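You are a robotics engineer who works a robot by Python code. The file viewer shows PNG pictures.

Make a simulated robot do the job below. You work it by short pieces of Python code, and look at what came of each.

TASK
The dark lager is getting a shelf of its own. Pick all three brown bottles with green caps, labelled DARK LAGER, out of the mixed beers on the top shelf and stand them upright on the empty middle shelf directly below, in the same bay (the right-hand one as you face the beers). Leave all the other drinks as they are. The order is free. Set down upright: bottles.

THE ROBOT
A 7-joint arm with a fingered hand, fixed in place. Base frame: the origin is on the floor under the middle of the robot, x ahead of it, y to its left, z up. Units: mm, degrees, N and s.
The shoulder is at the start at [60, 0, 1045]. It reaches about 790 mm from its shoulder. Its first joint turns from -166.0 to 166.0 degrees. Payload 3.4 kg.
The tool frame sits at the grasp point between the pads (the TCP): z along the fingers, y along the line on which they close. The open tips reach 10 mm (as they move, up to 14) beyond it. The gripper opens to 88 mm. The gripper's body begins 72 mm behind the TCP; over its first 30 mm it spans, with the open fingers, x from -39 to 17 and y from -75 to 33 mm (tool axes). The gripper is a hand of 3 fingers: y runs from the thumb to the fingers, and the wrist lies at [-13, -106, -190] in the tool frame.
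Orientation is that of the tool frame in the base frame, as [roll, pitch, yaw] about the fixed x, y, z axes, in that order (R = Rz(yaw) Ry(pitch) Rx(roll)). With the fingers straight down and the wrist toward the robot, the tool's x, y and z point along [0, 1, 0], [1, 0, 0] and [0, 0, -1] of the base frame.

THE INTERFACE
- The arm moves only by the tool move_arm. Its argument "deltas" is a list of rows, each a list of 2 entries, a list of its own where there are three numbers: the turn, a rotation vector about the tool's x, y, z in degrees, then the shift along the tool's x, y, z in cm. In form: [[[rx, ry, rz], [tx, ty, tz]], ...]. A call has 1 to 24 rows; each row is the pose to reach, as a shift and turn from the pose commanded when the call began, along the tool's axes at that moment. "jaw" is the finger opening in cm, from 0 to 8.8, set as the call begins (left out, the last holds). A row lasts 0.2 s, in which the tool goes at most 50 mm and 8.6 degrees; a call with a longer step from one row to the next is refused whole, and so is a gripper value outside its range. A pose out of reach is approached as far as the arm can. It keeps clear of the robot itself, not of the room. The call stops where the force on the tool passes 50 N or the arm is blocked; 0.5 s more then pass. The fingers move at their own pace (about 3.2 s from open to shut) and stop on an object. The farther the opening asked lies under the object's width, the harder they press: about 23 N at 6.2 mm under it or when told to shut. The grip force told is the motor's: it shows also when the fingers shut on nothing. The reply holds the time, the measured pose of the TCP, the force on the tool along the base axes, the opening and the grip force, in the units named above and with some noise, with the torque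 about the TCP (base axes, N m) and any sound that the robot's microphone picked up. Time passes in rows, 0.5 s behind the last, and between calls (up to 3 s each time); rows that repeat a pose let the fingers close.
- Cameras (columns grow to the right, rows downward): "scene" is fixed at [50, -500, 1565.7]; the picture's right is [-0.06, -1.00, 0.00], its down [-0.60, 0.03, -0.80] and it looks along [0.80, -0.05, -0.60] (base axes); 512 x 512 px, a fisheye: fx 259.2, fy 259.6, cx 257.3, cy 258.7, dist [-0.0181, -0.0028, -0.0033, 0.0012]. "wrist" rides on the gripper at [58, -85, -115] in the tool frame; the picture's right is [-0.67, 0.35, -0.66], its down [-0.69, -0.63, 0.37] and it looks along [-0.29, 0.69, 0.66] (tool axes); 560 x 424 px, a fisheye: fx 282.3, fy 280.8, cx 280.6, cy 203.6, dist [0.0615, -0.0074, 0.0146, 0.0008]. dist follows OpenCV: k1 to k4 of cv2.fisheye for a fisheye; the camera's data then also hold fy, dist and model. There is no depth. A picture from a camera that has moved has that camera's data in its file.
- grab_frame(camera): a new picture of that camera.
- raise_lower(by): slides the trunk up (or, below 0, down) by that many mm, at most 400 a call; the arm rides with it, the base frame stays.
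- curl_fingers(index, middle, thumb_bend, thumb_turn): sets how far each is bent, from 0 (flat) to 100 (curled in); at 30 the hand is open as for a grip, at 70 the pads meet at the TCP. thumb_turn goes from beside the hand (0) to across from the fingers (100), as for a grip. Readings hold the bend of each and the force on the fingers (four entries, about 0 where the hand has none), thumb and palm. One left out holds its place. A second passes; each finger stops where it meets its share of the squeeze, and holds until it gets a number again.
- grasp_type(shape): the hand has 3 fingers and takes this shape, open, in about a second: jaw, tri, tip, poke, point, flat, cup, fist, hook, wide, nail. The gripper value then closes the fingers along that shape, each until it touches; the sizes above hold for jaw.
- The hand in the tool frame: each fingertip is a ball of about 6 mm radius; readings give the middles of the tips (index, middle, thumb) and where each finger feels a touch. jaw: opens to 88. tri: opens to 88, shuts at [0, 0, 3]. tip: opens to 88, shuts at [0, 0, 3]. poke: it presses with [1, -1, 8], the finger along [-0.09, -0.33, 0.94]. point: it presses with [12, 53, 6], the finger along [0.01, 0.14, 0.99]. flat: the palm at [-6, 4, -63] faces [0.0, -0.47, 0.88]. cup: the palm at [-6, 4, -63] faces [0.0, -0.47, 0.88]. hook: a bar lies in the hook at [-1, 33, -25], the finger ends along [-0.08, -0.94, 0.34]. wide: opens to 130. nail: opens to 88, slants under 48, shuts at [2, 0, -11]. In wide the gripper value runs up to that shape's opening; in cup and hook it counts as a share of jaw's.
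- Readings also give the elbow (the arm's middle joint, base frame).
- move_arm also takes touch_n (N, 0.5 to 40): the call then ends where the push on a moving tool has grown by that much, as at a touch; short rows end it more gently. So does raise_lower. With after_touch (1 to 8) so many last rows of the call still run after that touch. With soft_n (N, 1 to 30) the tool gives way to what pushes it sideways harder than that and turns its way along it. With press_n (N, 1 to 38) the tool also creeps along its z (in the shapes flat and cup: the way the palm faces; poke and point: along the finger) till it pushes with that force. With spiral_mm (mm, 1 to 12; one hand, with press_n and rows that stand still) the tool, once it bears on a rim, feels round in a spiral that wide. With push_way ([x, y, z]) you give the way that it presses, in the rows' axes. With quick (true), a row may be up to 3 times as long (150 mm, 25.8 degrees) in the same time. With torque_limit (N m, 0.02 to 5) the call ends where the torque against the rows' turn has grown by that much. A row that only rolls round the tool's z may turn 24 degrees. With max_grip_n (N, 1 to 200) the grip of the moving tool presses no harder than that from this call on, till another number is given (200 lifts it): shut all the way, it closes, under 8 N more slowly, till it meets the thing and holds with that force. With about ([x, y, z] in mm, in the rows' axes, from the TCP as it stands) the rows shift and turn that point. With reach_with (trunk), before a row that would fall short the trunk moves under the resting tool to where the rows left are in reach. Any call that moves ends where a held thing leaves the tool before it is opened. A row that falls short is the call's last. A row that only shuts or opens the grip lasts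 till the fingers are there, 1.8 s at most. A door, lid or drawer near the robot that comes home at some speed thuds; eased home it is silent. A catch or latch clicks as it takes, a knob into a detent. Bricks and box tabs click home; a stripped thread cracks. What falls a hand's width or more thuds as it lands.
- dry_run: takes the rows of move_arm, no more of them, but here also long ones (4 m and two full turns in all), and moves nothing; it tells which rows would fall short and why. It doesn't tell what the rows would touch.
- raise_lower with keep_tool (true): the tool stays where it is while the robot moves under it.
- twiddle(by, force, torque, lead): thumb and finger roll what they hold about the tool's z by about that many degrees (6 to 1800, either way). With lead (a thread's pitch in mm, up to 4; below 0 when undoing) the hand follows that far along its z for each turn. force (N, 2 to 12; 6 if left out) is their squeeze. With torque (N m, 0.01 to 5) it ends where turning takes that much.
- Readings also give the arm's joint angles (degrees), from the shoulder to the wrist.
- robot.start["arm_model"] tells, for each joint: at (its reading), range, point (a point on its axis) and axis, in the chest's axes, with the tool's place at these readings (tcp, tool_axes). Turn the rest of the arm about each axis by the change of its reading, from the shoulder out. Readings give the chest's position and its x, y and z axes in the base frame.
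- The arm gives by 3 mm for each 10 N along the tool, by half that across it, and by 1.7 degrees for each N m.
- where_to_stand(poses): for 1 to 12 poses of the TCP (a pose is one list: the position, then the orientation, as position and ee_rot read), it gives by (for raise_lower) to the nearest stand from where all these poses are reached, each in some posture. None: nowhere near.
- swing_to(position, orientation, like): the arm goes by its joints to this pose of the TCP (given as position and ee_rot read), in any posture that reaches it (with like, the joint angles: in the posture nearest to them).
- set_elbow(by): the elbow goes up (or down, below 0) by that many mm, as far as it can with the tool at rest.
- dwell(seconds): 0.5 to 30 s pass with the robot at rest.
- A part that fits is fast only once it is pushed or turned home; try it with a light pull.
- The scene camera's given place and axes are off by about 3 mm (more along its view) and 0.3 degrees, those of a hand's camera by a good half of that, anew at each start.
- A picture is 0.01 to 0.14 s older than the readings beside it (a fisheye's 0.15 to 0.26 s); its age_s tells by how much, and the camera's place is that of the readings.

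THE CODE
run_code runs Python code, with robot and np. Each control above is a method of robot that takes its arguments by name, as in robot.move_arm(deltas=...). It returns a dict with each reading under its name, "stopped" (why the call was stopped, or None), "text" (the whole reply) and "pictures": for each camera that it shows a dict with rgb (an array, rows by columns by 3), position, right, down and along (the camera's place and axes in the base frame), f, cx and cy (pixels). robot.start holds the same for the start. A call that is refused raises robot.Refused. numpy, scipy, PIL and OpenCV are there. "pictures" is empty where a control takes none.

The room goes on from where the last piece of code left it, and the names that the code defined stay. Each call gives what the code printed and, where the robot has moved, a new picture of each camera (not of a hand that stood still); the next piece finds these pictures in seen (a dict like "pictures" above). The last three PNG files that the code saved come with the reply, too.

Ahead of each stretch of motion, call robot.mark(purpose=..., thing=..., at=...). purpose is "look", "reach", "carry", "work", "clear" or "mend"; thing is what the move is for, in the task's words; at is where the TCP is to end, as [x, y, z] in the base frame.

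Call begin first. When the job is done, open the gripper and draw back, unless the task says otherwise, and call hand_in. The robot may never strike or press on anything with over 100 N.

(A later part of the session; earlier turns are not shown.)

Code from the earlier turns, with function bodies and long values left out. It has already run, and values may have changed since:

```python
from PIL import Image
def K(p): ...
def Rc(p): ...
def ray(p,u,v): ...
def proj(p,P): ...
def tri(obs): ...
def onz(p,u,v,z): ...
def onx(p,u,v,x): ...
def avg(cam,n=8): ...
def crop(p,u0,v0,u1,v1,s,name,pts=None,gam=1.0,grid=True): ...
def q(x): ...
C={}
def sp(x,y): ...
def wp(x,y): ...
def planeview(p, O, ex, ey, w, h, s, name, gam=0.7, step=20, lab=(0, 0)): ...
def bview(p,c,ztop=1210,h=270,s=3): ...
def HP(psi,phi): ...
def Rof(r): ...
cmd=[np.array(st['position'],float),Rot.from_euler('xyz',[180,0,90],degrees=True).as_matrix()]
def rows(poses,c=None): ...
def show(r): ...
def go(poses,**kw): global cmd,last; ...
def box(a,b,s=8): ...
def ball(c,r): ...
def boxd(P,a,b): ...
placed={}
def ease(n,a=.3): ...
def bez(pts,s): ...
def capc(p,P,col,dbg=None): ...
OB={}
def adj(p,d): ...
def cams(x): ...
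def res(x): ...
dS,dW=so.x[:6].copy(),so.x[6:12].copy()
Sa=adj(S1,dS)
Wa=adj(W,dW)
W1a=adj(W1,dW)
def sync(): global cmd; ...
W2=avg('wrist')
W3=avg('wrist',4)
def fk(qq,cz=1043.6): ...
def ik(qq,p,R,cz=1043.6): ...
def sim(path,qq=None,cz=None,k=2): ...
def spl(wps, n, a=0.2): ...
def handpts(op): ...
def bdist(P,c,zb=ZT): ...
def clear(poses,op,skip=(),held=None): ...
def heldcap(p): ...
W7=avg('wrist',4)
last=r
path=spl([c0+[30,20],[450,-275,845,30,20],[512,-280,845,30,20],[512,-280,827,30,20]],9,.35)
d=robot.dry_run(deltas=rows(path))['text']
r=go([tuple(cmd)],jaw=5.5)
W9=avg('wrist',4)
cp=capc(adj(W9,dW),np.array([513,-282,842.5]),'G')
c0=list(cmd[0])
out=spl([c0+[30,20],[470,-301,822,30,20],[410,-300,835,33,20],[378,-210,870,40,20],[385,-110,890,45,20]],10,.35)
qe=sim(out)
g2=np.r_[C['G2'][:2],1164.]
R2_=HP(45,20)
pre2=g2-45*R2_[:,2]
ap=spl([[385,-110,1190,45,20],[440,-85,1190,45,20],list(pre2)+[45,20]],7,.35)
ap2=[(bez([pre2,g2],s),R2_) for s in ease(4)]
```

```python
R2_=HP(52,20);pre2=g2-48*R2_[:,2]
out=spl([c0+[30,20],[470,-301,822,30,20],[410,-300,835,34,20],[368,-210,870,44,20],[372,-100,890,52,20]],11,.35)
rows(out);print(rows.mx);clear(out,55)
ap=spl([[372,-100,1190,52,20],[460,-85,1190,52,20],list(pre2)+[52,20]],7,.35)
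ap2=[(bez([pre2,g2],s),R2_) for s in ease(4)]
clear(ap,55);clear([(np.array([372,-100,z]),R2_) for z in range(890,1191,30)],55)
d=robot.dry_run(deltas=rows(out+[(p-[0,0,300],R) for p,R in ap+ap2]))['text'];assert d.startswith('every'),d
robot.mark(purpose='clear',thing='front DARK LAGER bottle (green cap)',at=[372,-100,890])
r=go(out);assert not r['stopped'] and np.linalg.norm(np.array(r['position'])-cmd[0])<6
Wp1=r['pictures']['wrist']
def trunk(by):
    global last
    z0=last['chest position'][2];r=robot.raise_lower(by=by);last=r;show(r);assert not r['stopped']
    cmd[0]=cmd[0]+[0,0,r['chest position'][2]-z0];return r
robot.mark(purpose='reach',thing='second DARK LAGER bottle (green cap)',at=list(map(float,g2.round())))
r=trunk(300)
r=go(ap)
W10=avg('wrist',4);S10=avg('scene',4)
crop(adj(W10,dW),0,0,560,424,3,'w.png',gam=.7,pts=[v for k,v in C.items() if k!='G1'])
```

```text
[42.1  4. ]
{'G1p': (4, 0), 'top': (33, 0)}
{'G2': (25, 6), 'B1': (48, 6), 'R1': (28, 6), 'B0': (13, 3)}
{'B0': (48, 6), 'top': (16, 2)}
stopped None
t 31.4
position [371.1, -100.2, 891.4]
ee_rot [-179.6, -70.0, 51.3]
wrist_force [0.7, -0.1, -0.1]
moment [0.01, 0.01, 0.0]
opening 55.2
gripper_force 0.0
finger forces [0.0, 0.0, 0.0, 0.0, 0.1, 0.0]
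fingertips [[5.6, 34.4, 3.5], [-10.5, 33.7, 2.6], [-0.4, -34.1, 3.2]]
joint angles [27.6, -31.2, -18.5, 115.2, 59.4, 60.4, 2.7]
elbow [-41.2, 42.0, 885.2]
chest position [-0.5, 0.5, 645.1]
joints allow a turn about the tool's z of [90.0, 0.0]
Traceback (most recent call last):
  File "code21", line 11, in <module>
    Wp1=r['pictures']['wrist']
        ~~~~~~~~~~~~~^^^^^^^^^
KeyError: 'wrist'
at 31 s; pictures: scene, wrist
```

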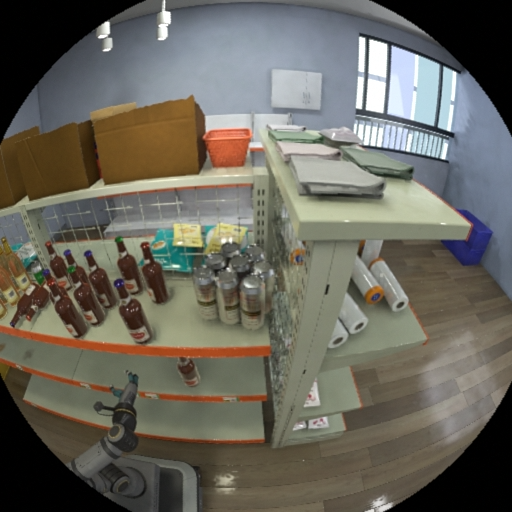

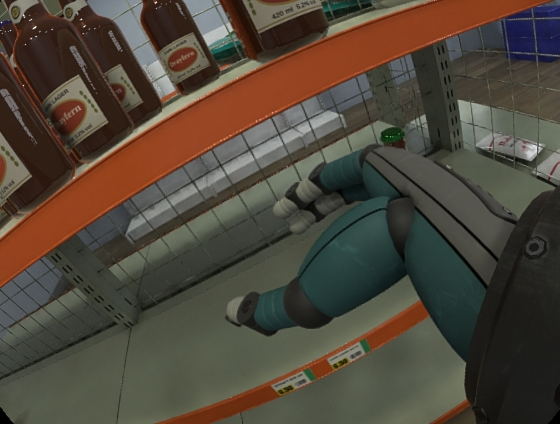

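```python
Wp1=avg('wrist',8);crop(Wp1,30,10,230,160,7,'l.png',gam=.7)
def trunk(by):
    global last
    z0=last['chest position'][2];r=robot.raise_lower(by=by);last=r;show(r);assert not r['stopped']
    cmd[0]=cmd[0]+[0,0,r['chest position'][2]-z0];return r
ap=spl([[372,-100,1190,52,20],[462,-62,1192,52,20],list(pre2)+[52,20]],7,.35)
clear(ap,55)
robot.mark(purpose='reach',thing='second DARK LAGER bottle (green cap)',at=list(map(float,g2.round())))
r=trunk(300)
d=robot.dry_run(deltas=rows(ap))['text'];assert d.startswith('every'),d
r=go(ap)
W10=avg('wrist',4);S10=avg('scene',4)
crop(adj(W10,dW),0,0,560,424,3,'w.png',gam=.7,pts=[v for k,v in C.items() if k!='G1'])
p=adj(W10,dW);cp=capc(p,C['G2'],'G');print(cp,proj(p,C['G2']),tri([(p,)+cp,(Wa,)+OB['G2'][1][1:],(Sa,)+OB['G2'][0][1:]]))
```

```text
{'G2': (25, 6), 'B1': (48, 6), 'R1': (28, 6), 'B0': (23, 3)}
stopped None
t 35.6
position [370.8, -99.7, 1189.7]
ee_rot [-179.8, -70.2, 51.5]
wrist_force [0.2, -0.1, 0.0]
moment [0.0, 0.0, -0.01]
opening 55.2
gripper_force 0.1
finger forces [0.0, 0.0, 0.1, 0.1, 0.1, 0.0]
fingertips [[5.6, 34.4, 3.5], [-10.5, 33.7, 2.6], [-0.4, -34.1, 3.2]]
joint angles [28.6, -31.1, -17.9, 115.4, 60.0, 60.7, 2.3]
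elbow [-37.8, 40.8, 1187.0]
chest position [0.5, 0.6, 945.0]
stopped None
t 37.4
position [514.3, -26.5, 1180.8]
ee_rot [-179.7, -70.1, 51.5]
wrist_force [0.2, 0.7, 0.9]
moment [0.01, -0.02, 0.0]
opening 55.2
gripper_force 0.0
finger forces [0.0, 0.0, 0.1, 0.0, 0.0, 0.0]
fingertips [[5.6, 34.4, 3.5], [-10.5, 33.7, 2.6], [-0.4, -34.1, 3.2]]
joint angles [20.4, -14.2, -1.4, 105.6, 64.9, 37.3, 7.2]
elbow [30.7, 11.7, 1207.5]
chest position [0.8, 0.6, 945.0]
joints allow a turn about the tool's z of [100.0, -170.0]
(206.36545361642544, 245.25191047649696) [[204.52079896 247.39369727]] (array([ 542.68542758,    7.73277645, 1189.55958895]), [1.1, 0.9, 0.2])
at 37 s; pictures: scene, wrist, l.png, w.png
```

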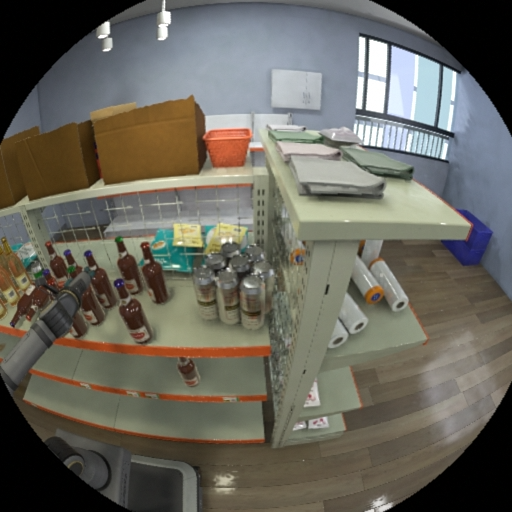

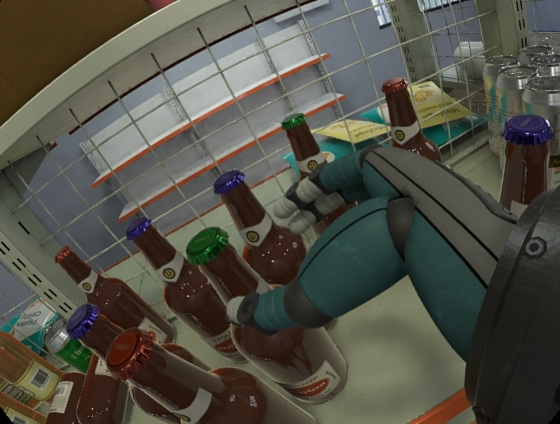

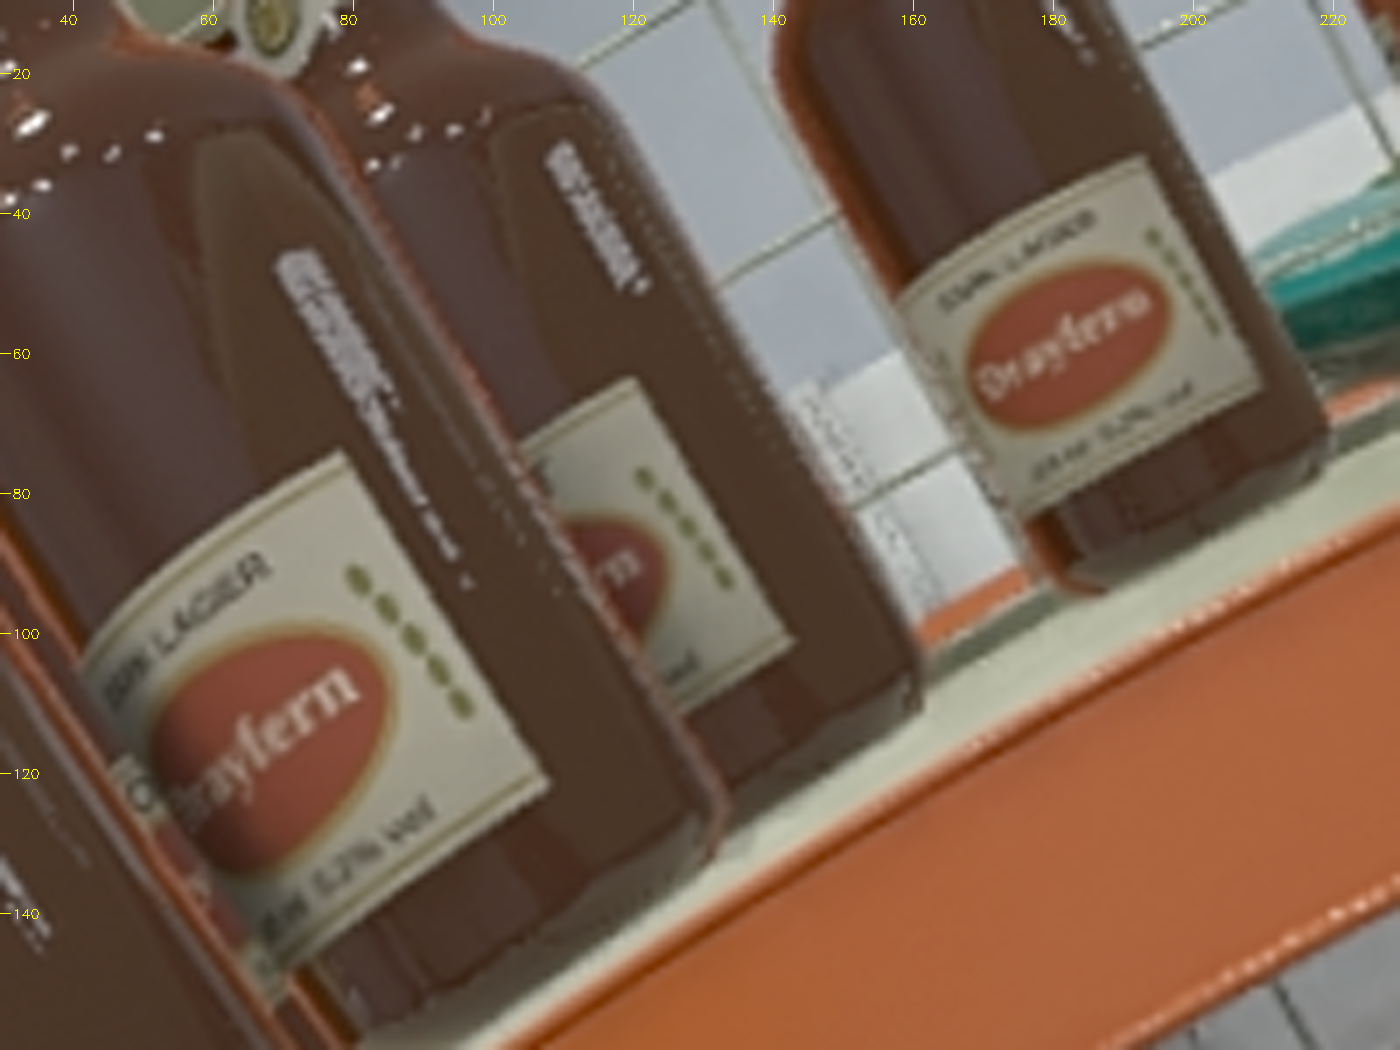

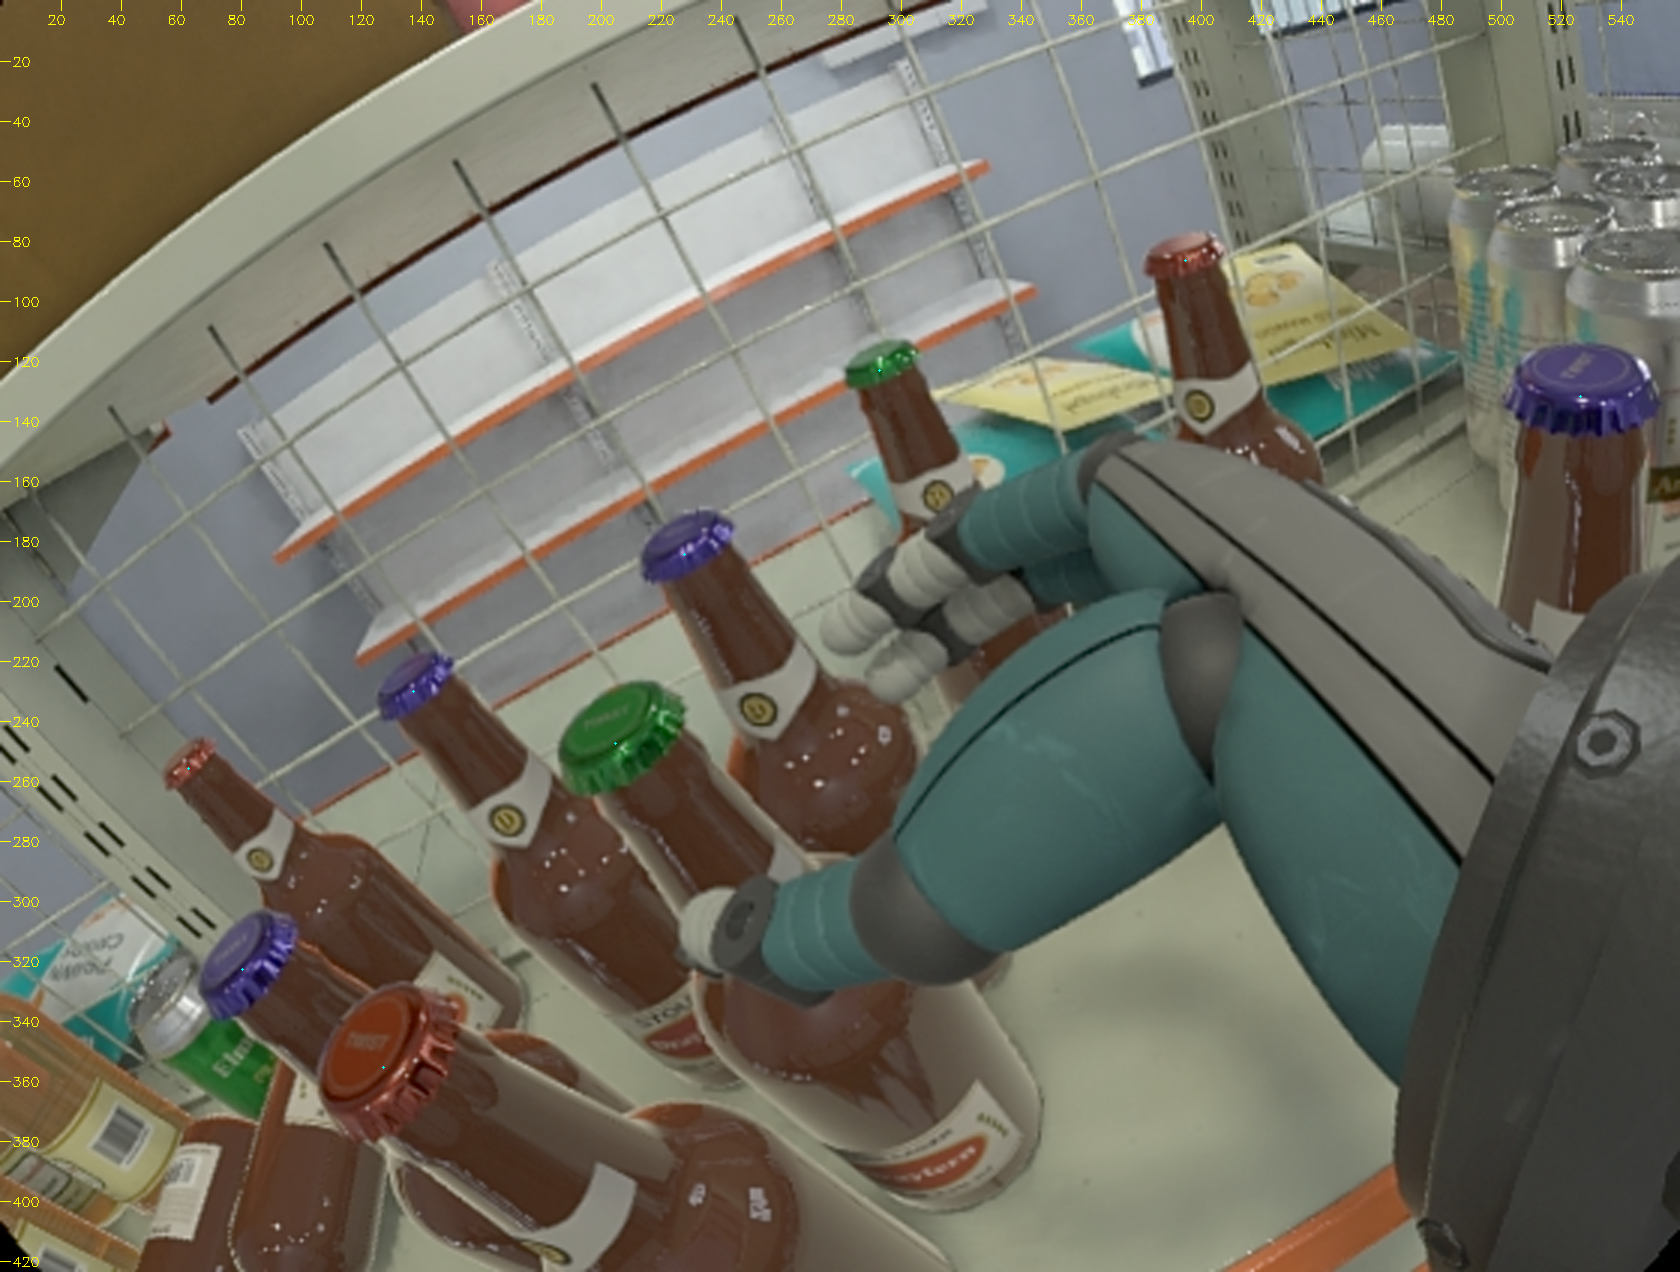

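```python
def zh(R): v=R[:,2]*[1,1,0];return v/np.linalg.norm(v)
g2=np.array([542.9,8.1,1164.])+1.2*zh(R2_)-1.0*R2_[:,1]
r=go([(bez([cmd[0],g2],s),R2_) for s in ease(5,.4)])
off=Rof(r).T@(np.array([542.9,8.1,r['position'][2]])-r['position']);print('neck in tool',off.round(1))
assert not r['stopped'] and max(r['finger forces'])<.6 and np.linalg.norm(off)<4
r=go([tuple(cmd)],jaw=0)
W11=avg('wrist',4);print(heldcap(W11),heldcap(W3) if 0 else '')
```

```text
stopped None
t 38.9
position [541.7, 9.4, 1165.0]
ee_rot [-179.7, -70.1, 51.5]
wrist_force [0.1, -0.8, 0.1]
moment [0.0, 0.04, 0.02]
opening 55.2
gripper_force 0.1
finger forces [0.1, 0.1, 0.0, 0.0, 0.0, 0.0]
fingertips [[5.6, 34.4, 3.5], [-10.5, 33.7, 2.6], [-0.4, -34.1, 3.2]]
joint angles [17.4, -11.2, 3.3, 105.6, 65.7, 29.2, 7.8]
elbow [42.1, 7.2, 1211.0]
chest position [0.8, 0.7, 945.0]
joints allow a turn about the tool's z of [0.0, 0.0]
neck in tool [-0.1  1.7 -0.3]
stopped None
t 41.2
position [542.0, 9.3, 1164.9]
ee_rot [-180.0, -70.1, 51.8]
wrist_force [1.5, 0.1, -0.4]
moment [-0.02, -0.02, -0.02]
opening 21.9
gripper_force 23.1
finger forces [13.8, 8.0, 0.0, 0.0, 21.0, 0.1]
fingertips [[5.7, 18.2, 3.0], [-9.6, 21.6, 2.8], [0.3, -13.4, 1.5]]
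joint angles [17.4, -11.2, 3.3, 105.6, 65.6, 29.1, 7.9]
elbow [46.6, 7.9, 1207.7]
chest position [0.9, 0.7, 945.0]
mean force [0.58, -0.26, 0.03]
touch [[4.9, 16.2, 2.1], [-9.4, 18.5, 3.7], [0.6, -10.6, 1.5]]
joints allow a turn about the tool's z of [0.0, 0.0]
[256.22 222.88]
at 41 s; pictures: scene, wrist
```

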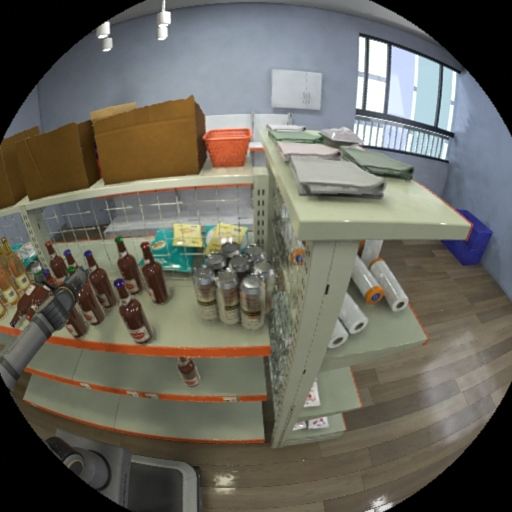

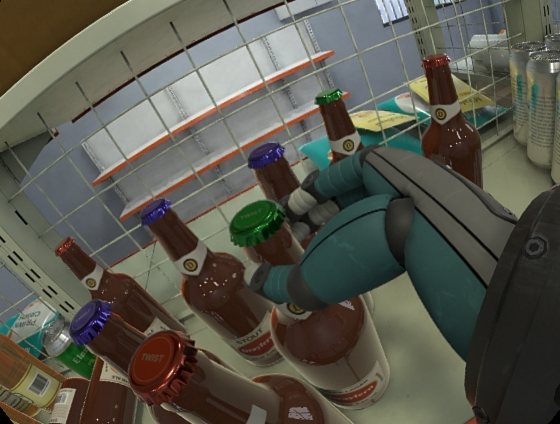

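```python
robot.mark(purpose='carry',thing='second DARK LAGER bottle (green cap)',at=[511,-159,820])
c0=list(cmd[0])
pa=spl([c0+[52,20],[c0[0],c0[1]-3,1184,52,20],[530,-52,1190,50,20],[485,-66,1192,46,20]],9,.4)
rows(pa);print(rows.mx);clear(pa,25,skip=['G2'],held=([0,2,0],190))
pb=spl([[485,-66,1192,46,20],[420,-72,1194,43,20],[374,-105,1190,39,20],[378,-159,1143,36,20]],10,.35)
clear(pb,25,skip=['G2'],held=([0,2,0],190))
pc=spl([[378,-159,1143,36,20],[450,-159,1145,36,20],[511,-159,1145,36,20],[511,-159,1125,36,20]],9,.35)
clear([(p-[0,0,300],R) for p,R in pc],25,skip=['G2'],held=([0,2,0],190))
d=robot.dry_run(deltas=rows(pa+pb+pc[::2]))['text'];assert d.startswith('every'),d
r=go(pa)
W12=avg('wrist',4);print(heldcap(W12))
```

```text
[19.9  1.4]
{'B1': (29, 1), 'R1': (8, 0), 'B0': (18, 4), 'B3': (58, 0), 'bottle-B1': (12, 1), 'bottle-B2': (50, 0), 'bottle-R1': (12, 0), 'bottle-B0': (52, 8), 'bottle-B3': (43, 0), 'bottle-top': (0, 0)}
{'B0': (24, 0), 'bottle-B0': (42, 9), 'bottle-top': (18, 5)}
{'G1p': (30, 8), 'top': (34, 8), 'bottle-G1p': (42, 8), 'bottle-mid': (5, 8)}
stopped None
t 43.6
position [483.9, -65.2, 1193.5]
ee_rot [-179.8, -70.1, 45.6]
wrist_force [0.0, 0.2, -7.1]
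moment [0.01, 0.05, 0.0]
opening 21.4
gripper_force 22.6
finger forces [13.5, 8.0, 0.1, 0.1, 21.1, 0.1]
fingertips [[5.7, 18.2, 3.0], [-9.6, 21.6, 2.8], [-0.6, -14.1, 2.2]]
joint angles [23.6, -19.8, -4.2, 108.0, 60.0, 38.5, 12.0]
elbow [8.6, 23.3, 1202.1]
chest position [0.3, 0.3, 945.0]
touch [[3.8, 15.1, 1.8], [-10.4, 18.2, 4.1], [-0.8, -11.0, 1.3]]
joints allow a turn about the tool's z of [110.0, -180.0]
[259.63 226.23]
at 44 s; pictures: scene, wrist
```

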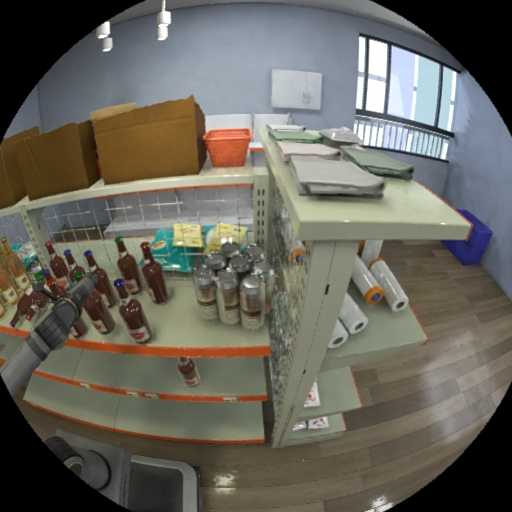

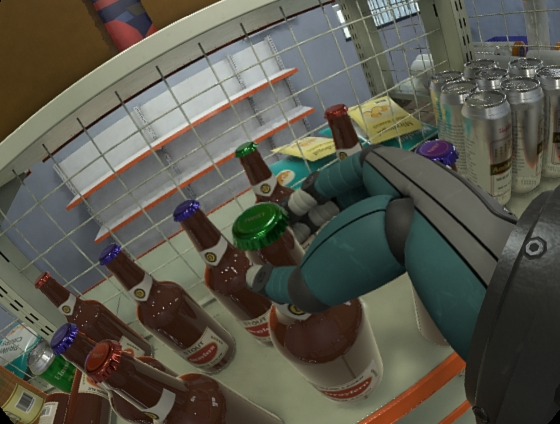

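```python
def ok(r,tol=6): 
    assert not r['stopped'] and np.linalg.norm(np.array(r['position'])-cmd[0])<tol
def holding(r):
    cp=heldcap(avg('wrist',2));print('cap',cp)
    assert r['wrist_force'][2]<-5 and 19<r['opening']<25 and np.linalg.norm(cp-[259.5,225])<7
r=go(pb);ok(r);holding(r)
r=trunk(-300);holding(r)
pc=spl([list(cmd[0])+[36,20],[450,-159,845,36,20],[511,-159,845,36,20],[511,-159,826,36,20]],9,.35)
d=robot.dry_run(deltas=rows(pc))['text'];assert d.startswith('every'),d
r=go(pc);ok(r);holding(r)
r=go([(cmd[0]-[0,0,1.5*i],cmd[1]) for i in range(1,13)],touch_n=6)
```

```text
stopped None
t 46.2
position [377.8, -159.3, 1142.3]
ee_rot [-179.3, -70.2, 35.2]
wrist_force [-0.1, -0.2, -7.1]
moment [0.0, 0.0, -0.01]
opening 21.5
gripper_force 23.5
finger forces [13.8, 7.5, 0.0, 0.0, 20.7, 0.0]
fingertips [[5.7, 18.2, 3.0], [-9.6, 21.6, 2.8], [0.8, -14.8, 2.0]]
joint angles [31.1, -32.7, -18.8, 125.0, 60.9, 44.8, -0.8]
elbow [-40.8, 50.4, 1183.9]
chest position [0.0, 0.2, 944.9]
touch [[4.2, 14.8, 2.2], [-8.5, 17.3, 4.3], [0.4, -10.9, 2.1]]
joints allow a turn about the tool's z of [120.0, 0.0]
cap [258.18 224.44]
stopped None
t 50.3
position [378.7, -159.7, 844.5]
ee_rot [-179.3, -70.2, 35.2]
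wrist_force [-1.0, -0.1, -8.4]
moment [-0.02, 0.08, 0.0]
opening 21.0
gripper_force 23.3
finger forces [13.0, 7.7, 0.0, 0.0, 20.2, 0.0]
fingertips [[5.7, 18.2, 3.0], [-10.5, 21.2, 2.5], [-0.8, -13.9, 1.6]]
joint angles [31.7, -32.5, -18.4, 124.7, 61.2, 45.2, -0.8]
elbow [-41.7, 50.8, 882.3]
chest position [0.6, 0.7, 645.7]
touch [[3.6, 15.3, 2.1], [-9.8, 16.6, 4.0], [-0.7, -11.6, 1.5]]
cap [259.6  226.48]
stopped None
t 52.9
position [510.7, -158.6, 825.1]
ee_rot [-178.9, -70.1, 34.9]
wrist_force [-0.1, 0.5, -6.7]
moment [0.01, 0.06, 0.02]
opening 20.9
gripper_force 22.7
finger forces [13.4, 7.7, 0.1, 0.1, 20.7, 0.1]
fingertips [[5.7, 18.2, 3.0], [-10.5, 21.2, 2.5], [-0.3, -13.7, 2.5]]
joint angles [21.9, -10.0, -13.5, 111.2, 75.8, 31.5, -8.0]
elbow [45.1, -3.8, 907.5]
chest position [0.8, 0.6, 645.8]
touch [[3.4, 14.6, 2.4], [-9.6, 16.2, 4.1], [-1.6, -11.4, 1.7]]
joints allow a turn about the tool's z of [0.0, -180.0]
cap [259.27 224.87]
stopped stopped in row 7: the force on the tool changed by as much as was asked; the commanded pose now lies on the row's line, as far along as the tool got
t 54.9
position [511.1, -159.6, 819.8]
ee_rot [-178.9, -70.1, 34.9]
wrist_force [0.4, 0.3, -2.9]
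moment [-0.02, 0.02, 0.04]
opening 20.9
gripper_force 23.7
finger forces [13.5, 7.7, 0.0, 0.1, 20.1, 0.1]
fingertips [[4.8, 17.4, 3.0], [-10.5, 21.2, 2.5], [0.6, -15.4, 2.3]]
joint angles [21.6, -9.9, -13.8, 112.2, 77.7, 31.3, -10.3]
elbow [45.1, -3.8, 907.5]
chest position [0.7, 0.7, 645.7]
touch [[4.3, 15.4, 2.0], [-9.8, 16.5, 3.5], [-0.7, -10.8, 2.2]]
joints allow a turn about the tool's z of [0.0, -180.0]
stopped in row 7 the force on the tool changed by as much as was asked; the commanded pose now lies on the row's line, as far along as the tool got
at 55 s; pictures: scene, wrist
```

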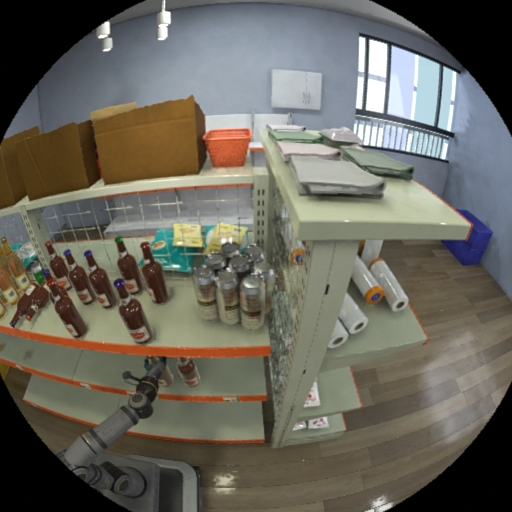

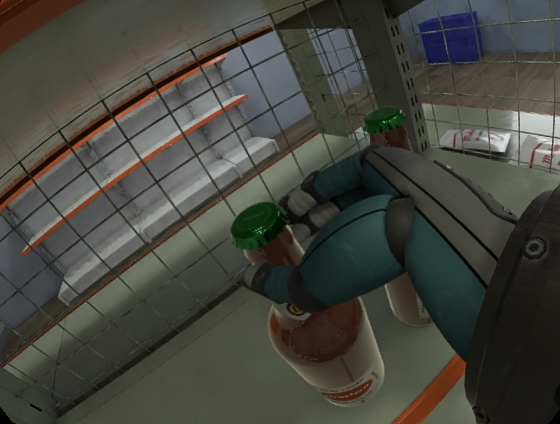

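```python
robot.mark(purpose='clear',thing='second DARK LAGER bottle (green cap)',at=[380,-70,895])
r=go([tuple(cmd)],jaw=5.5)
W13=adj(avg('wrist',4),dW)
cp=capc(W13,np.array([515,-153,842.5]),'G');placed['G2']=onz(W13,*cp,842.5);print(placed)
# canopy front lower edge: line along y seen from two cameras
def yline(a,b):
    (p,u,v),(p2,u2,v2)=a,b;d=ray(p,u,v)[[0,2]];e=ray(p2,u2,v2)[[0,2]];o=p['position'][[0,2]];o2=p2['position'][[0,2]]
    t=np.linalg.solve(np.array([d,-e]).T,o2-o);return o+t[0]*d
print('canopy',yline((Sa,q(500),q(561)),(W1a,q(400),q(168))))
print('G3',tri([(adj(W10,dW),)+capc(adj(W10,dW),C['G3'],'G'),(adj(W7,dW),)+capc(adj(W7,dW),C['G3'],'G'),(adj(W11,dW),)+capc(adj(W11,dW),C['G3'],'G'),(Wa,)+OB['G3'][1][1:],(Sa,)+OB['G3'][0][1:]]))
g3=np.r_[C['G3'][:2],1164.]
for ps in[10,15,20,25,30]: print(ps);clear([(g3-k*HP(ps,20)[:,2],HP(ps,20)) for k in(0,20,45)],55)
```

```text
stopped None
t 56.8
position [510.6, -159.3, 819.8]
ee_rot [-179.3, -70.2, 35.4]
wrist_force [1.4, -0.6, 0.7]
moment [0.01, 0.01, 0.01]
opening 56.6
gripper_force 0.0
finger forces [0.1, 0.0, 0.0, 0.0, 0.0, 0.1]
fingertips [[4.6, 34.9, 2.0], [-8.3, 34.4, 3.9], [-0.8, -34.2, 3.3]]
joint angles [21.6, -9.9, -13.8, 112.4, 77.8, 31.2, -10.3]
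elbow [45.1, -3.8, 907.5]
chest position [0.5, 0.7, 645.8]
mean force [0.43, 0.14, -0.88]
joints allow a turn about the tool's z of [0.0, -180.0]
{'G1': array([ 517.25805923, -269.0288994 ,  842.5       ]), 'G2': array([ 511.64217964, -156.97266118,  842.5       ])}
canopy [ 697.92851919 1339.41349221]
G3 (array([ 689.10500783, -102.5884734 , 1189.86075449]), [1.3, 0.2, 1.4, 1.9, 0.3])
10
{'G3': (11, 0), 'B1': (12, 0), 'R1': (20, 0), 'B0': (45, 2), 'R2': (21, 1)}
15
{'G3': (11, 0), 'B1': (20, 0), 'R1': (38, 0), 'B0': (43, 2), 'R2': (15, 1)}
20
{'G3': (11, 0), 'B1': (25, 0), 'R1': (54, 0), 'B0': (28, 2), 'R2': (9, 2)}
25
{'G3': (11, 0), 'B1': (28, 0), 'B0': (13, 2), 'R2': (2, 2)}
30
{'G3': (11, 0), 'B1': (30, 0), 'B0': (1, 2), 'R2': (0, 2)}
at 57 s; pictures: scene, wrist
```

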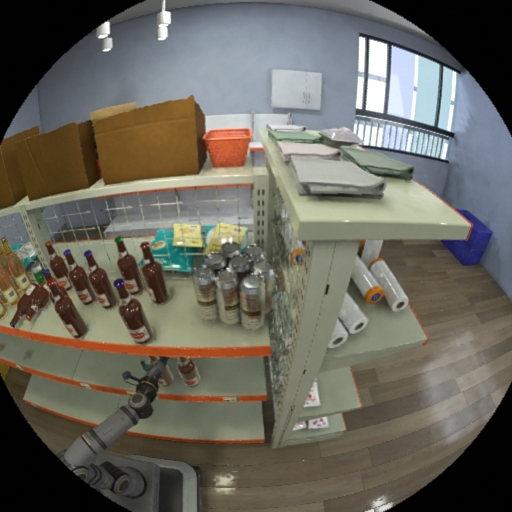

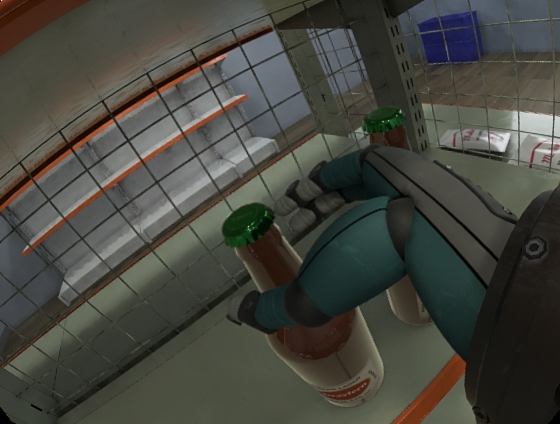

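```python
C['G3']=np.array([689.8,-102.4,1189]);R3_=HP(15,20);g3=np.r_[C['G3'][:2],1164.];pre3=g3+[-46,-5,19]
c0=list(cmd[0])
out=spl([c0+[35,20],[470,-181,822,34,20],[400,-178,835,29,20],[376,-130,880,21,20],[380,-85,925,15,20]],10,.35)
rows(out);print(rows.mx);clear(out,55);qe=sim(out)
ap=spl([[380,-85,1225,15,20],[500,-95,1228,15,20],[600,-107,1215,15,20],list(pre3)+[15,20]],10,.35)
ap2=[(bez([pre3,g3],s),R3_) for s in ease(4)]
rows(ap,[np.array([380,-85,1225.]),R3_]);print(rows.mx)
clear(ap+ap2,55);clear([(np.array([380,-85,z]),R3_) for z in range(925,1226,30)],55)
sim([(p-[0,0,300],R) for p,R in ap+ap2],qe)
print(robot.dry_run(deltas=rows(out+[(p-[0,0,300],R) for p,R in ap+ap2]))['text'])
```

```text
[35.6  4. ]
{'G1p': (17, 0), 'G2p': (11, 0), 'top': (30, 9)}
1 [ 496. -167.  821.] [ 23. -13. -14. 115.  77.  31. -10.] [ 35.   1. 907.]
3 [ 433. -174.  833.] [ 28. -25. -15. 122.  67.  33.  -3.] [-14.  29. 896.]
5 [ 387. -141.  870.] [ 41. -41.  -2. 126.  52.  33.  22.] [-48.  94. 866.]
7 [379. -96. 914.] [ 55. -50.  12. 121.  44.  40.  44.] [-36. 148. 841.]
9 [380. -85. 925.] [ 58. -51.  15. 119.  42.  42.  49.] [-29. 158. 836.]
[41.8  0. ]
{'G3': (10, 12), 'B1': (19, 11), 'R1': (38, 13), 'B0': (14, 6), 'R2': (15, 13)}
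{'top': (28, 1)}
1 [399. -87. 925.] [ 59. -48.  18. 117.  43.  40.  50.] [-19. 152. 845.]
3 [474. -93. 924.] [ 67. -36.  31. 108.  41.  32.  54.] [ 25. 126. 874.]
5 [ 556. -101.  914.] [ 86. -24.  56.  95.  33.  25.  65.] [ 82.  91. 891.]
7 [ 628. -107.  893.] [121. -23.  92.  83.  29.  21.  71.] [143.  71. 885.]
9 [ 644. -107.  883.] [128. -25.  99.  81.  31.  21.  71.] [158.  70. 880.]
11 [ 667. -105.  873.] [136. -29. 105.  76.  34.  21.  72.] [180.  70. 869.]
13 [ 690. -102.  864.] [142. -34. 109.  70.  37.  22.  73.] [202.  68. 856.]
every row is in reach
fingertips at the last pose, as now bent (base frame): [[702.0, -133.0, 868.0], [698.0, -134.0, 854.0], [683.0, -68.0, 862.0]]
at 57 s; pictures: scene, wrist
```

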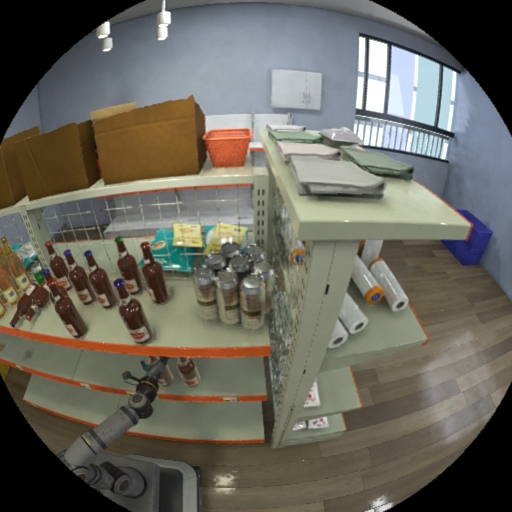

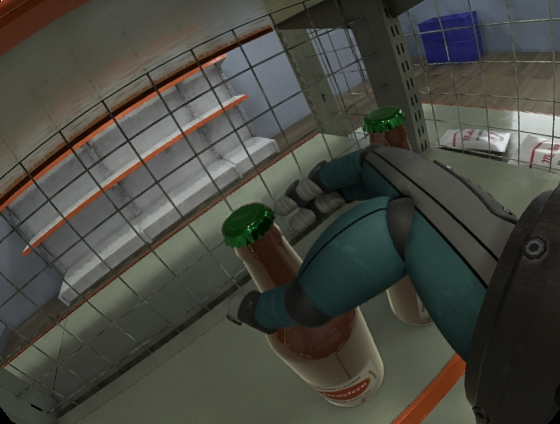

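```python
out=spl([c0+[35,20],[470,-181,822,34,20],[400,-178,835,29,20],[376,-130,880,21,20],[380,-85,930,15,20]],10,.35)
ap=spl([[380,-85,1230,15,20],[500,-85,1232,15,20],[605,-100,1228,15,20],list(pre3)+[15,20]],11,.35)
clear(out,55);clear(ap,55)
r=go(out);ok(r)
robot.mark(purpose='reach',thing='third DARK LAGER bottle (green cap)',at=list(map(float,g3.round())))
r=trunk(300)
d=robot.dry_run(deltas=rows(ap))['text'];assert d.startswith('every'),d
r=go(ap);ok(r)
W14=adj(avg('wrist',4),dW);S14=adj(avg('scene',4),dS)
crop(W14,0,0,560,424,3,'w.png',gam=.7,pts=[v for k,v in C.items() if k not in placed])
crop(S14,0,205,190,370,6,'s.png',gam=.8)
cp=capc(W14,C['G3'],'G');print(cp,proj(W14,C['G3']),tri([(W14,)+cp,(Wa,)+OB['G3'][1][1:],(Sa,)+OB['G3'][0][1:],(adj(W7,dW),)+capc(adj(W7,dW),C['G3'],'G')]),onz(W14,*cp,1189))
```

```text
{'G1p': (17, 0), 'G2p': (11, 0), 'top': (29, 9)}
{'G3': (21, 10), 'B1': (22, 10), 'R1': (57, 10), 'B0': (21, 7), 'R2': (22, 10)}
stopped None
t 60.6
position [378.9, -83.1, 929.4]
ee_rot [178.9, -70.1, 16.2]
wrist_force [0.0, -0.1, -0.1]
moment [0.04, -0.03, 0.0]
opening 56.6
gripper_force 0.0
finger forces [0.0, 0.0, 0.0, 0.0, 0.0, 0.1]
fingertips [[4.8, 32.8, 3.2], [-8.3, 34.4, 3.9], [-0.8, -34.2, 3.3]]
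joint angles [80.3, -56.2, 19.6, 117.5, 63.4, 55.2, 35.9]
elbow [38.3, 195.3, 816.9]
chest position [0.4, 1.0, 645.3]
joints allow a turn about the tool's z of [140.0, -10.0]
stopped None
t 64.8
position [379.3, -83.1, 1228.1]
ee_rot [178.9, -70.1, 16.2]
wrist_force [0.3, -0.2, 0.9]
moment [0.01, 0.02, 0.01]
opening 56.6
gripper_force 0.1
finger forces [0.0, 0.1, 0.0, 0.1, 0.1, 0.0]
fingertips [[4.8, 32.8, 3.2], [-8.3, 34.4, 3.9], [-0.8, -34.2, 3.3]]
joint angles [81.3, -56.6, 19.9, 117.9, 64.5, 55.6, 35.1]
elbow [42.1, 198.7, 1115.0]
chest position [-1.6, 1.3, 944.5]
stopped None
t 67.5
position [644.9, -106.2, 1182.8]
ee_rot [178.9, -70.1, 16.2]
wrist_force [0.8, -0.8, -0.4]
moment [0.03, -0.01, 0.02]
opening 56.6
gripper_force 0.0
finger forces [0.0, 0.0, 0.1, 0.1, 0.1, 0.1]
fingertips [[4.8, 32.8, 3.2], [-8.3, 34.4, 3.9], [-0.8, -34.2, 3.3]]
joint angles [127.9, -40.6, 82.7, 80.4, 67.4, 30.7, 50.9]
elbow [188.0, 109.6, 1148.0]
chest position [-1.1, 1.1, 944.7]
joints allow a turn about the tool's z of [50.0, -10.0]
(212.92357505799183, 241.48172336978533) [[212.1650939  238.65392026]] (array([ 690.92169067, -101.63060068, 1188.29724561]), [1.6, 0.7, 0.3, 1.1]) [ 686.59903793 -100.50320571 1189.        ]
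at 68 s; pictures: scene, wrist, w.png, s.png
```

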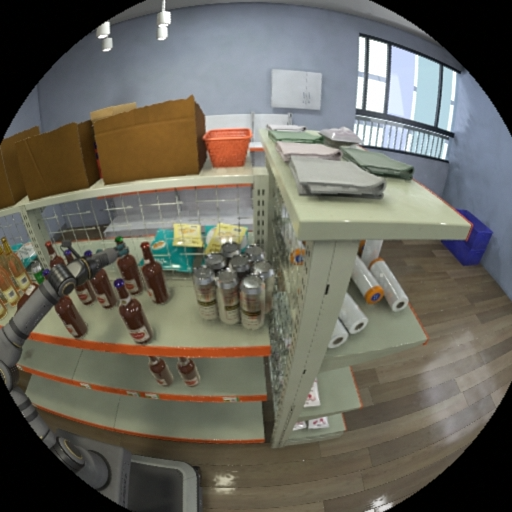

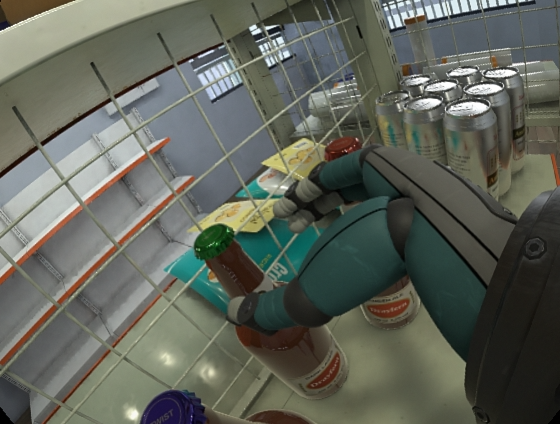

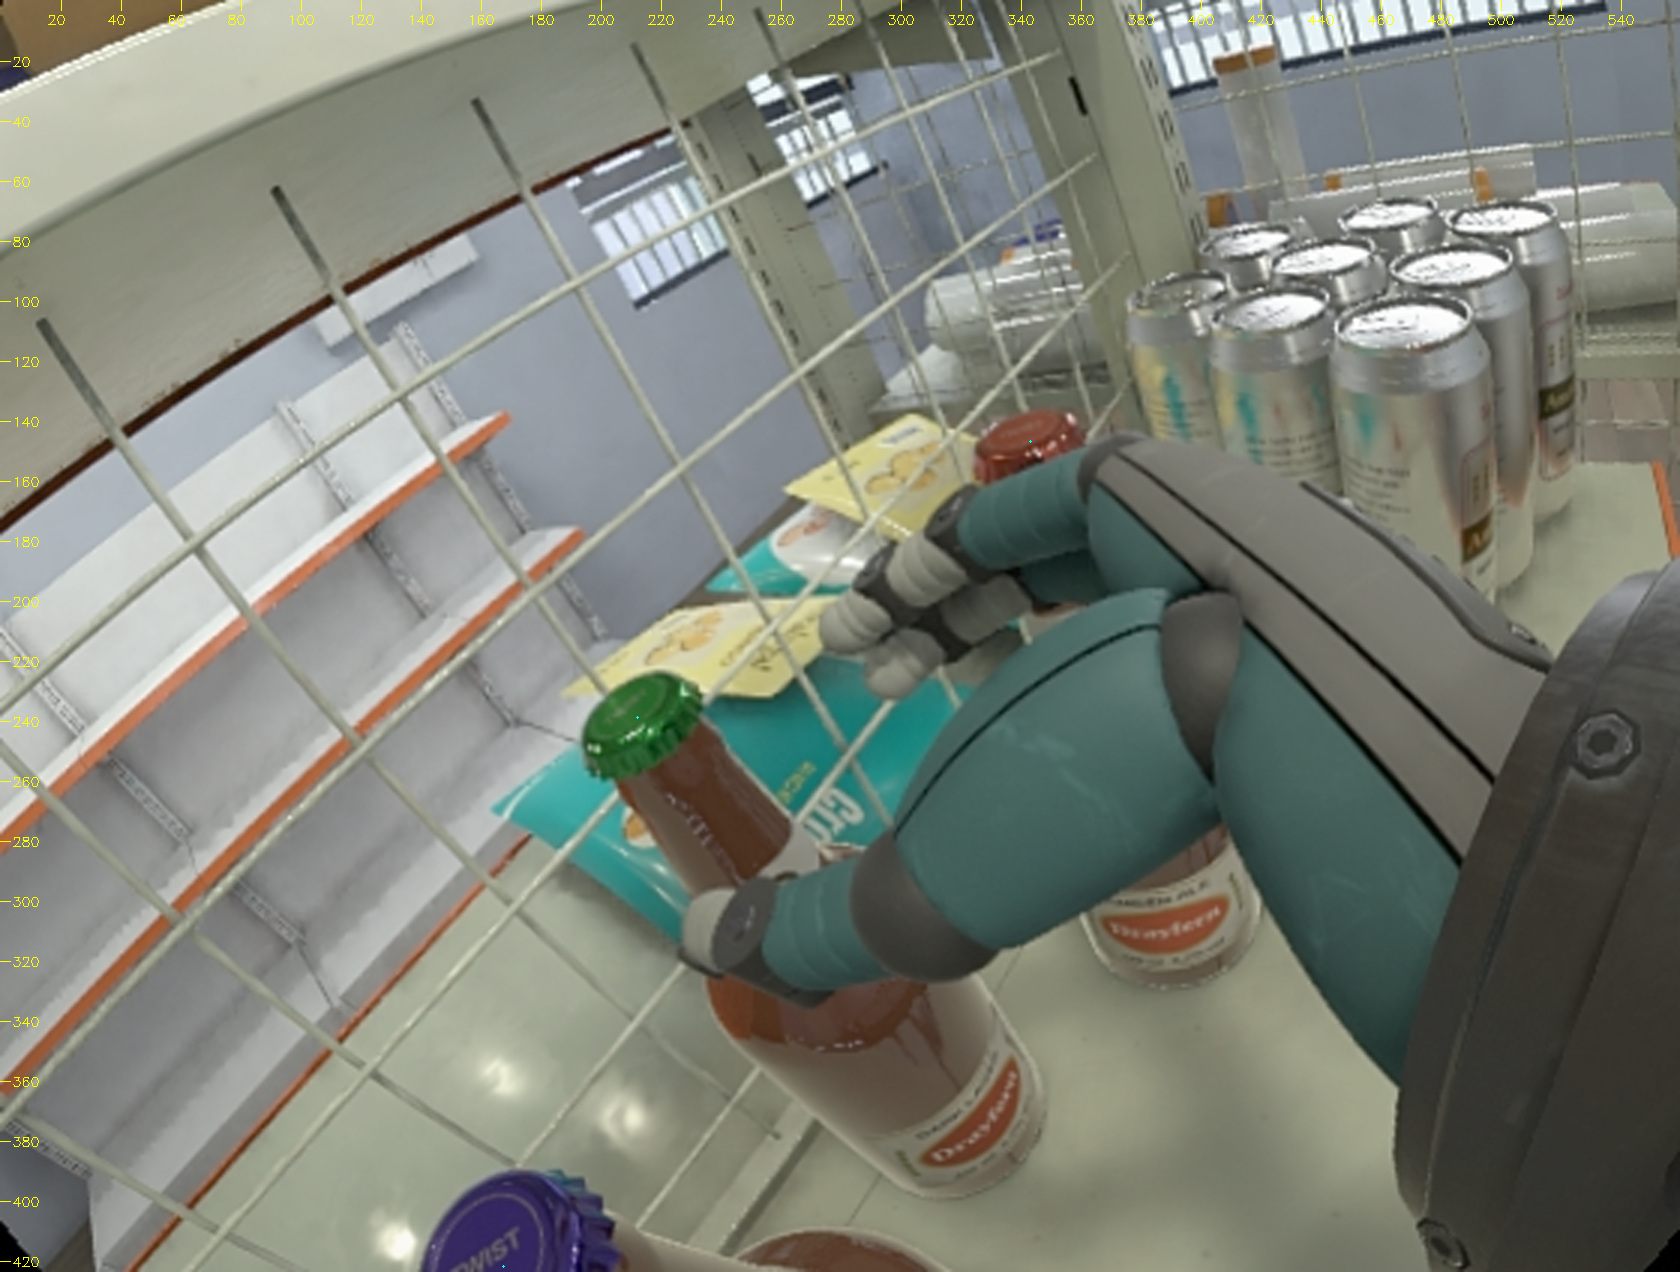

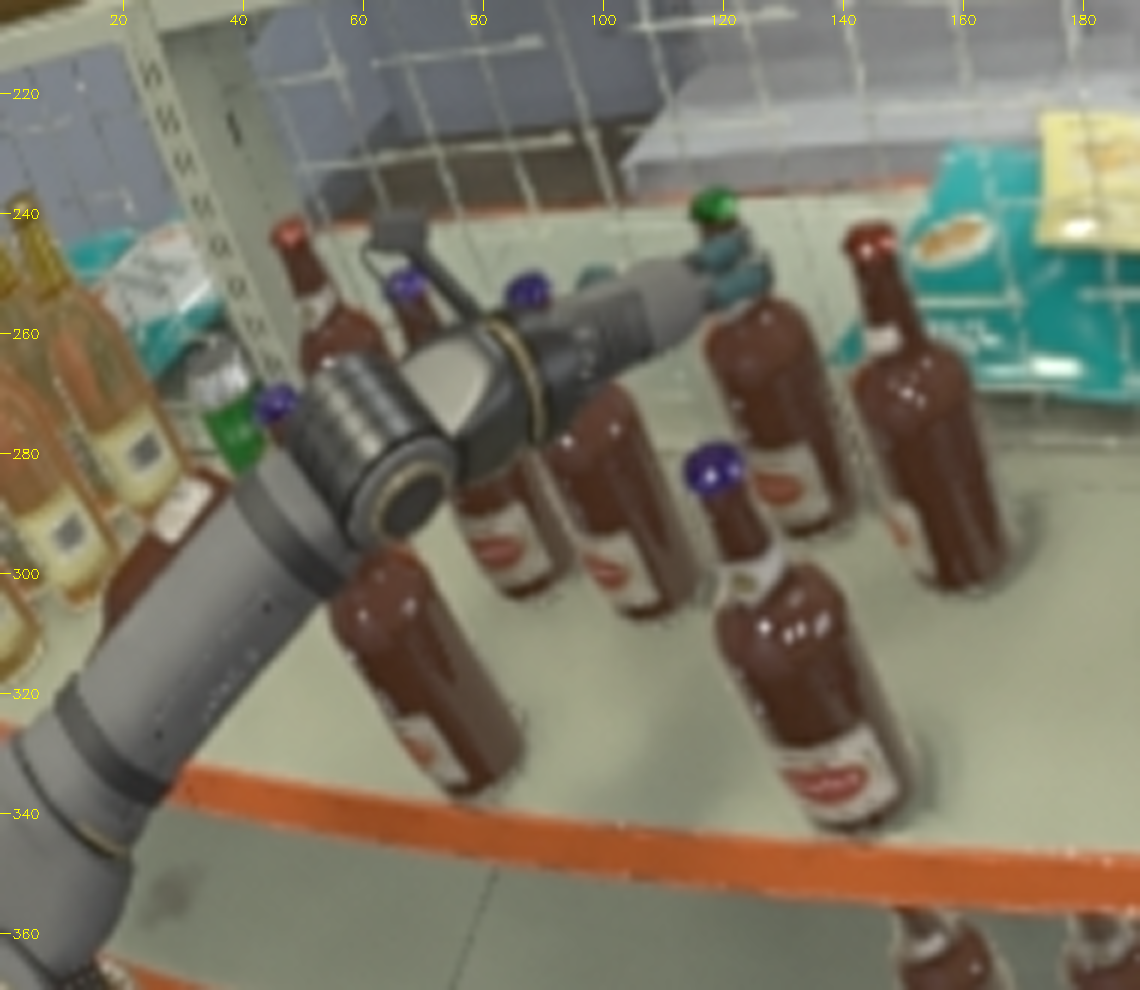

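```python
n3=np.array([690.3,-101.8,1164.])
g3=n3+0.3*zh(R3_)-1.5*R3_[:,1]-np.array([.8,1.0,0.5])
r=go([(bez([cmd[0],g3],s),R3_) for s in ease(5,.4)]);ok(r)
off=Rof(r).T@(np.r_[n3[:2],r['position'][2]]-r['position']);print('neck in tool',off.round(1))
W15=adj(avg('wrist',4),dW);cp=heldcap(W15);print(cp,proj(W15,np.r_[n3[:2],1188.5]),capc(W2,C['G1'],'G'))
assert max(r['finger forces'])<.6 and np.linalg.norm(off)<4 and np.linalg.norm(cp-[253,222])<6
r=go([tuple(cmd)],jaw=0)
W16=avg('wrist',4);print(heldcap(W16))
```

```text
stopped None
t 69.3
position [689.6, -99.5, 1164.1]
ee_rot [178.8, -70.0, 16.3]
wrist_force [0.1, 0.4, -1.3]
moment [-0.01, 0.02, -0.02]
opening 56.6
gripper_force 0.0
finger forces [0.0, 0.0, 0.0, 0.1, 0.0, 0.0]
fingertips [[4.8, 32.8, 3.2], [-8.3, 34.4, 3.9], [-0.8, -34.2, 3.3]]
joint angles [138.7, -46.9, 89.9, 70.4, 68.9, 30.8, 56.9]
elbow [226.1, 100.2, 1125.0]
chest position [-0.3, -0.0, 944.8]
joints allow a turn about the tool's z of [40.0, -10.0]
neck in tool [0.  2.4 0.1]
[249.82 221.56] [[250.32777806 219.53236858]] (251.851468629942, 223.94514980518608)
stopped None
t 71.7
position [689.3, -100.3, 1164.7]
ee_rot [179.1, -70.0, 16.0]
wrist_force [-0.2, -0.1, 1.2]
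moment [0.0, 0.01, -0.03]
opening 23.9
gripper_force 22.8
finger forces [14.7, 5.3, 0.0, 0.1, 19.7, 0.0]
fingertips [[5.3, 18.5, 3.0], [-8.8, 21.7, 2.3], [0.5, -15.1, 1.8]]
joint angles [138.7, -47.0, 89.8, 70.4, 68.8, 30.8, 57.1]
elbow [226.1, 100.2, 1125.0]
chest position [-0.3, -0.0, 944.8]
mean force [0.23, -0.42, 0.39]
touch [[3.7, 15.9, 3.5], [-9.0, 17.4, 3.4], [-0.1, -10.6, 2.7]]
joints allow a turn about the tool's z of [40.0, -10.0]
[249.7  223.18]
at 72 s; pictures: scene, wrist
```

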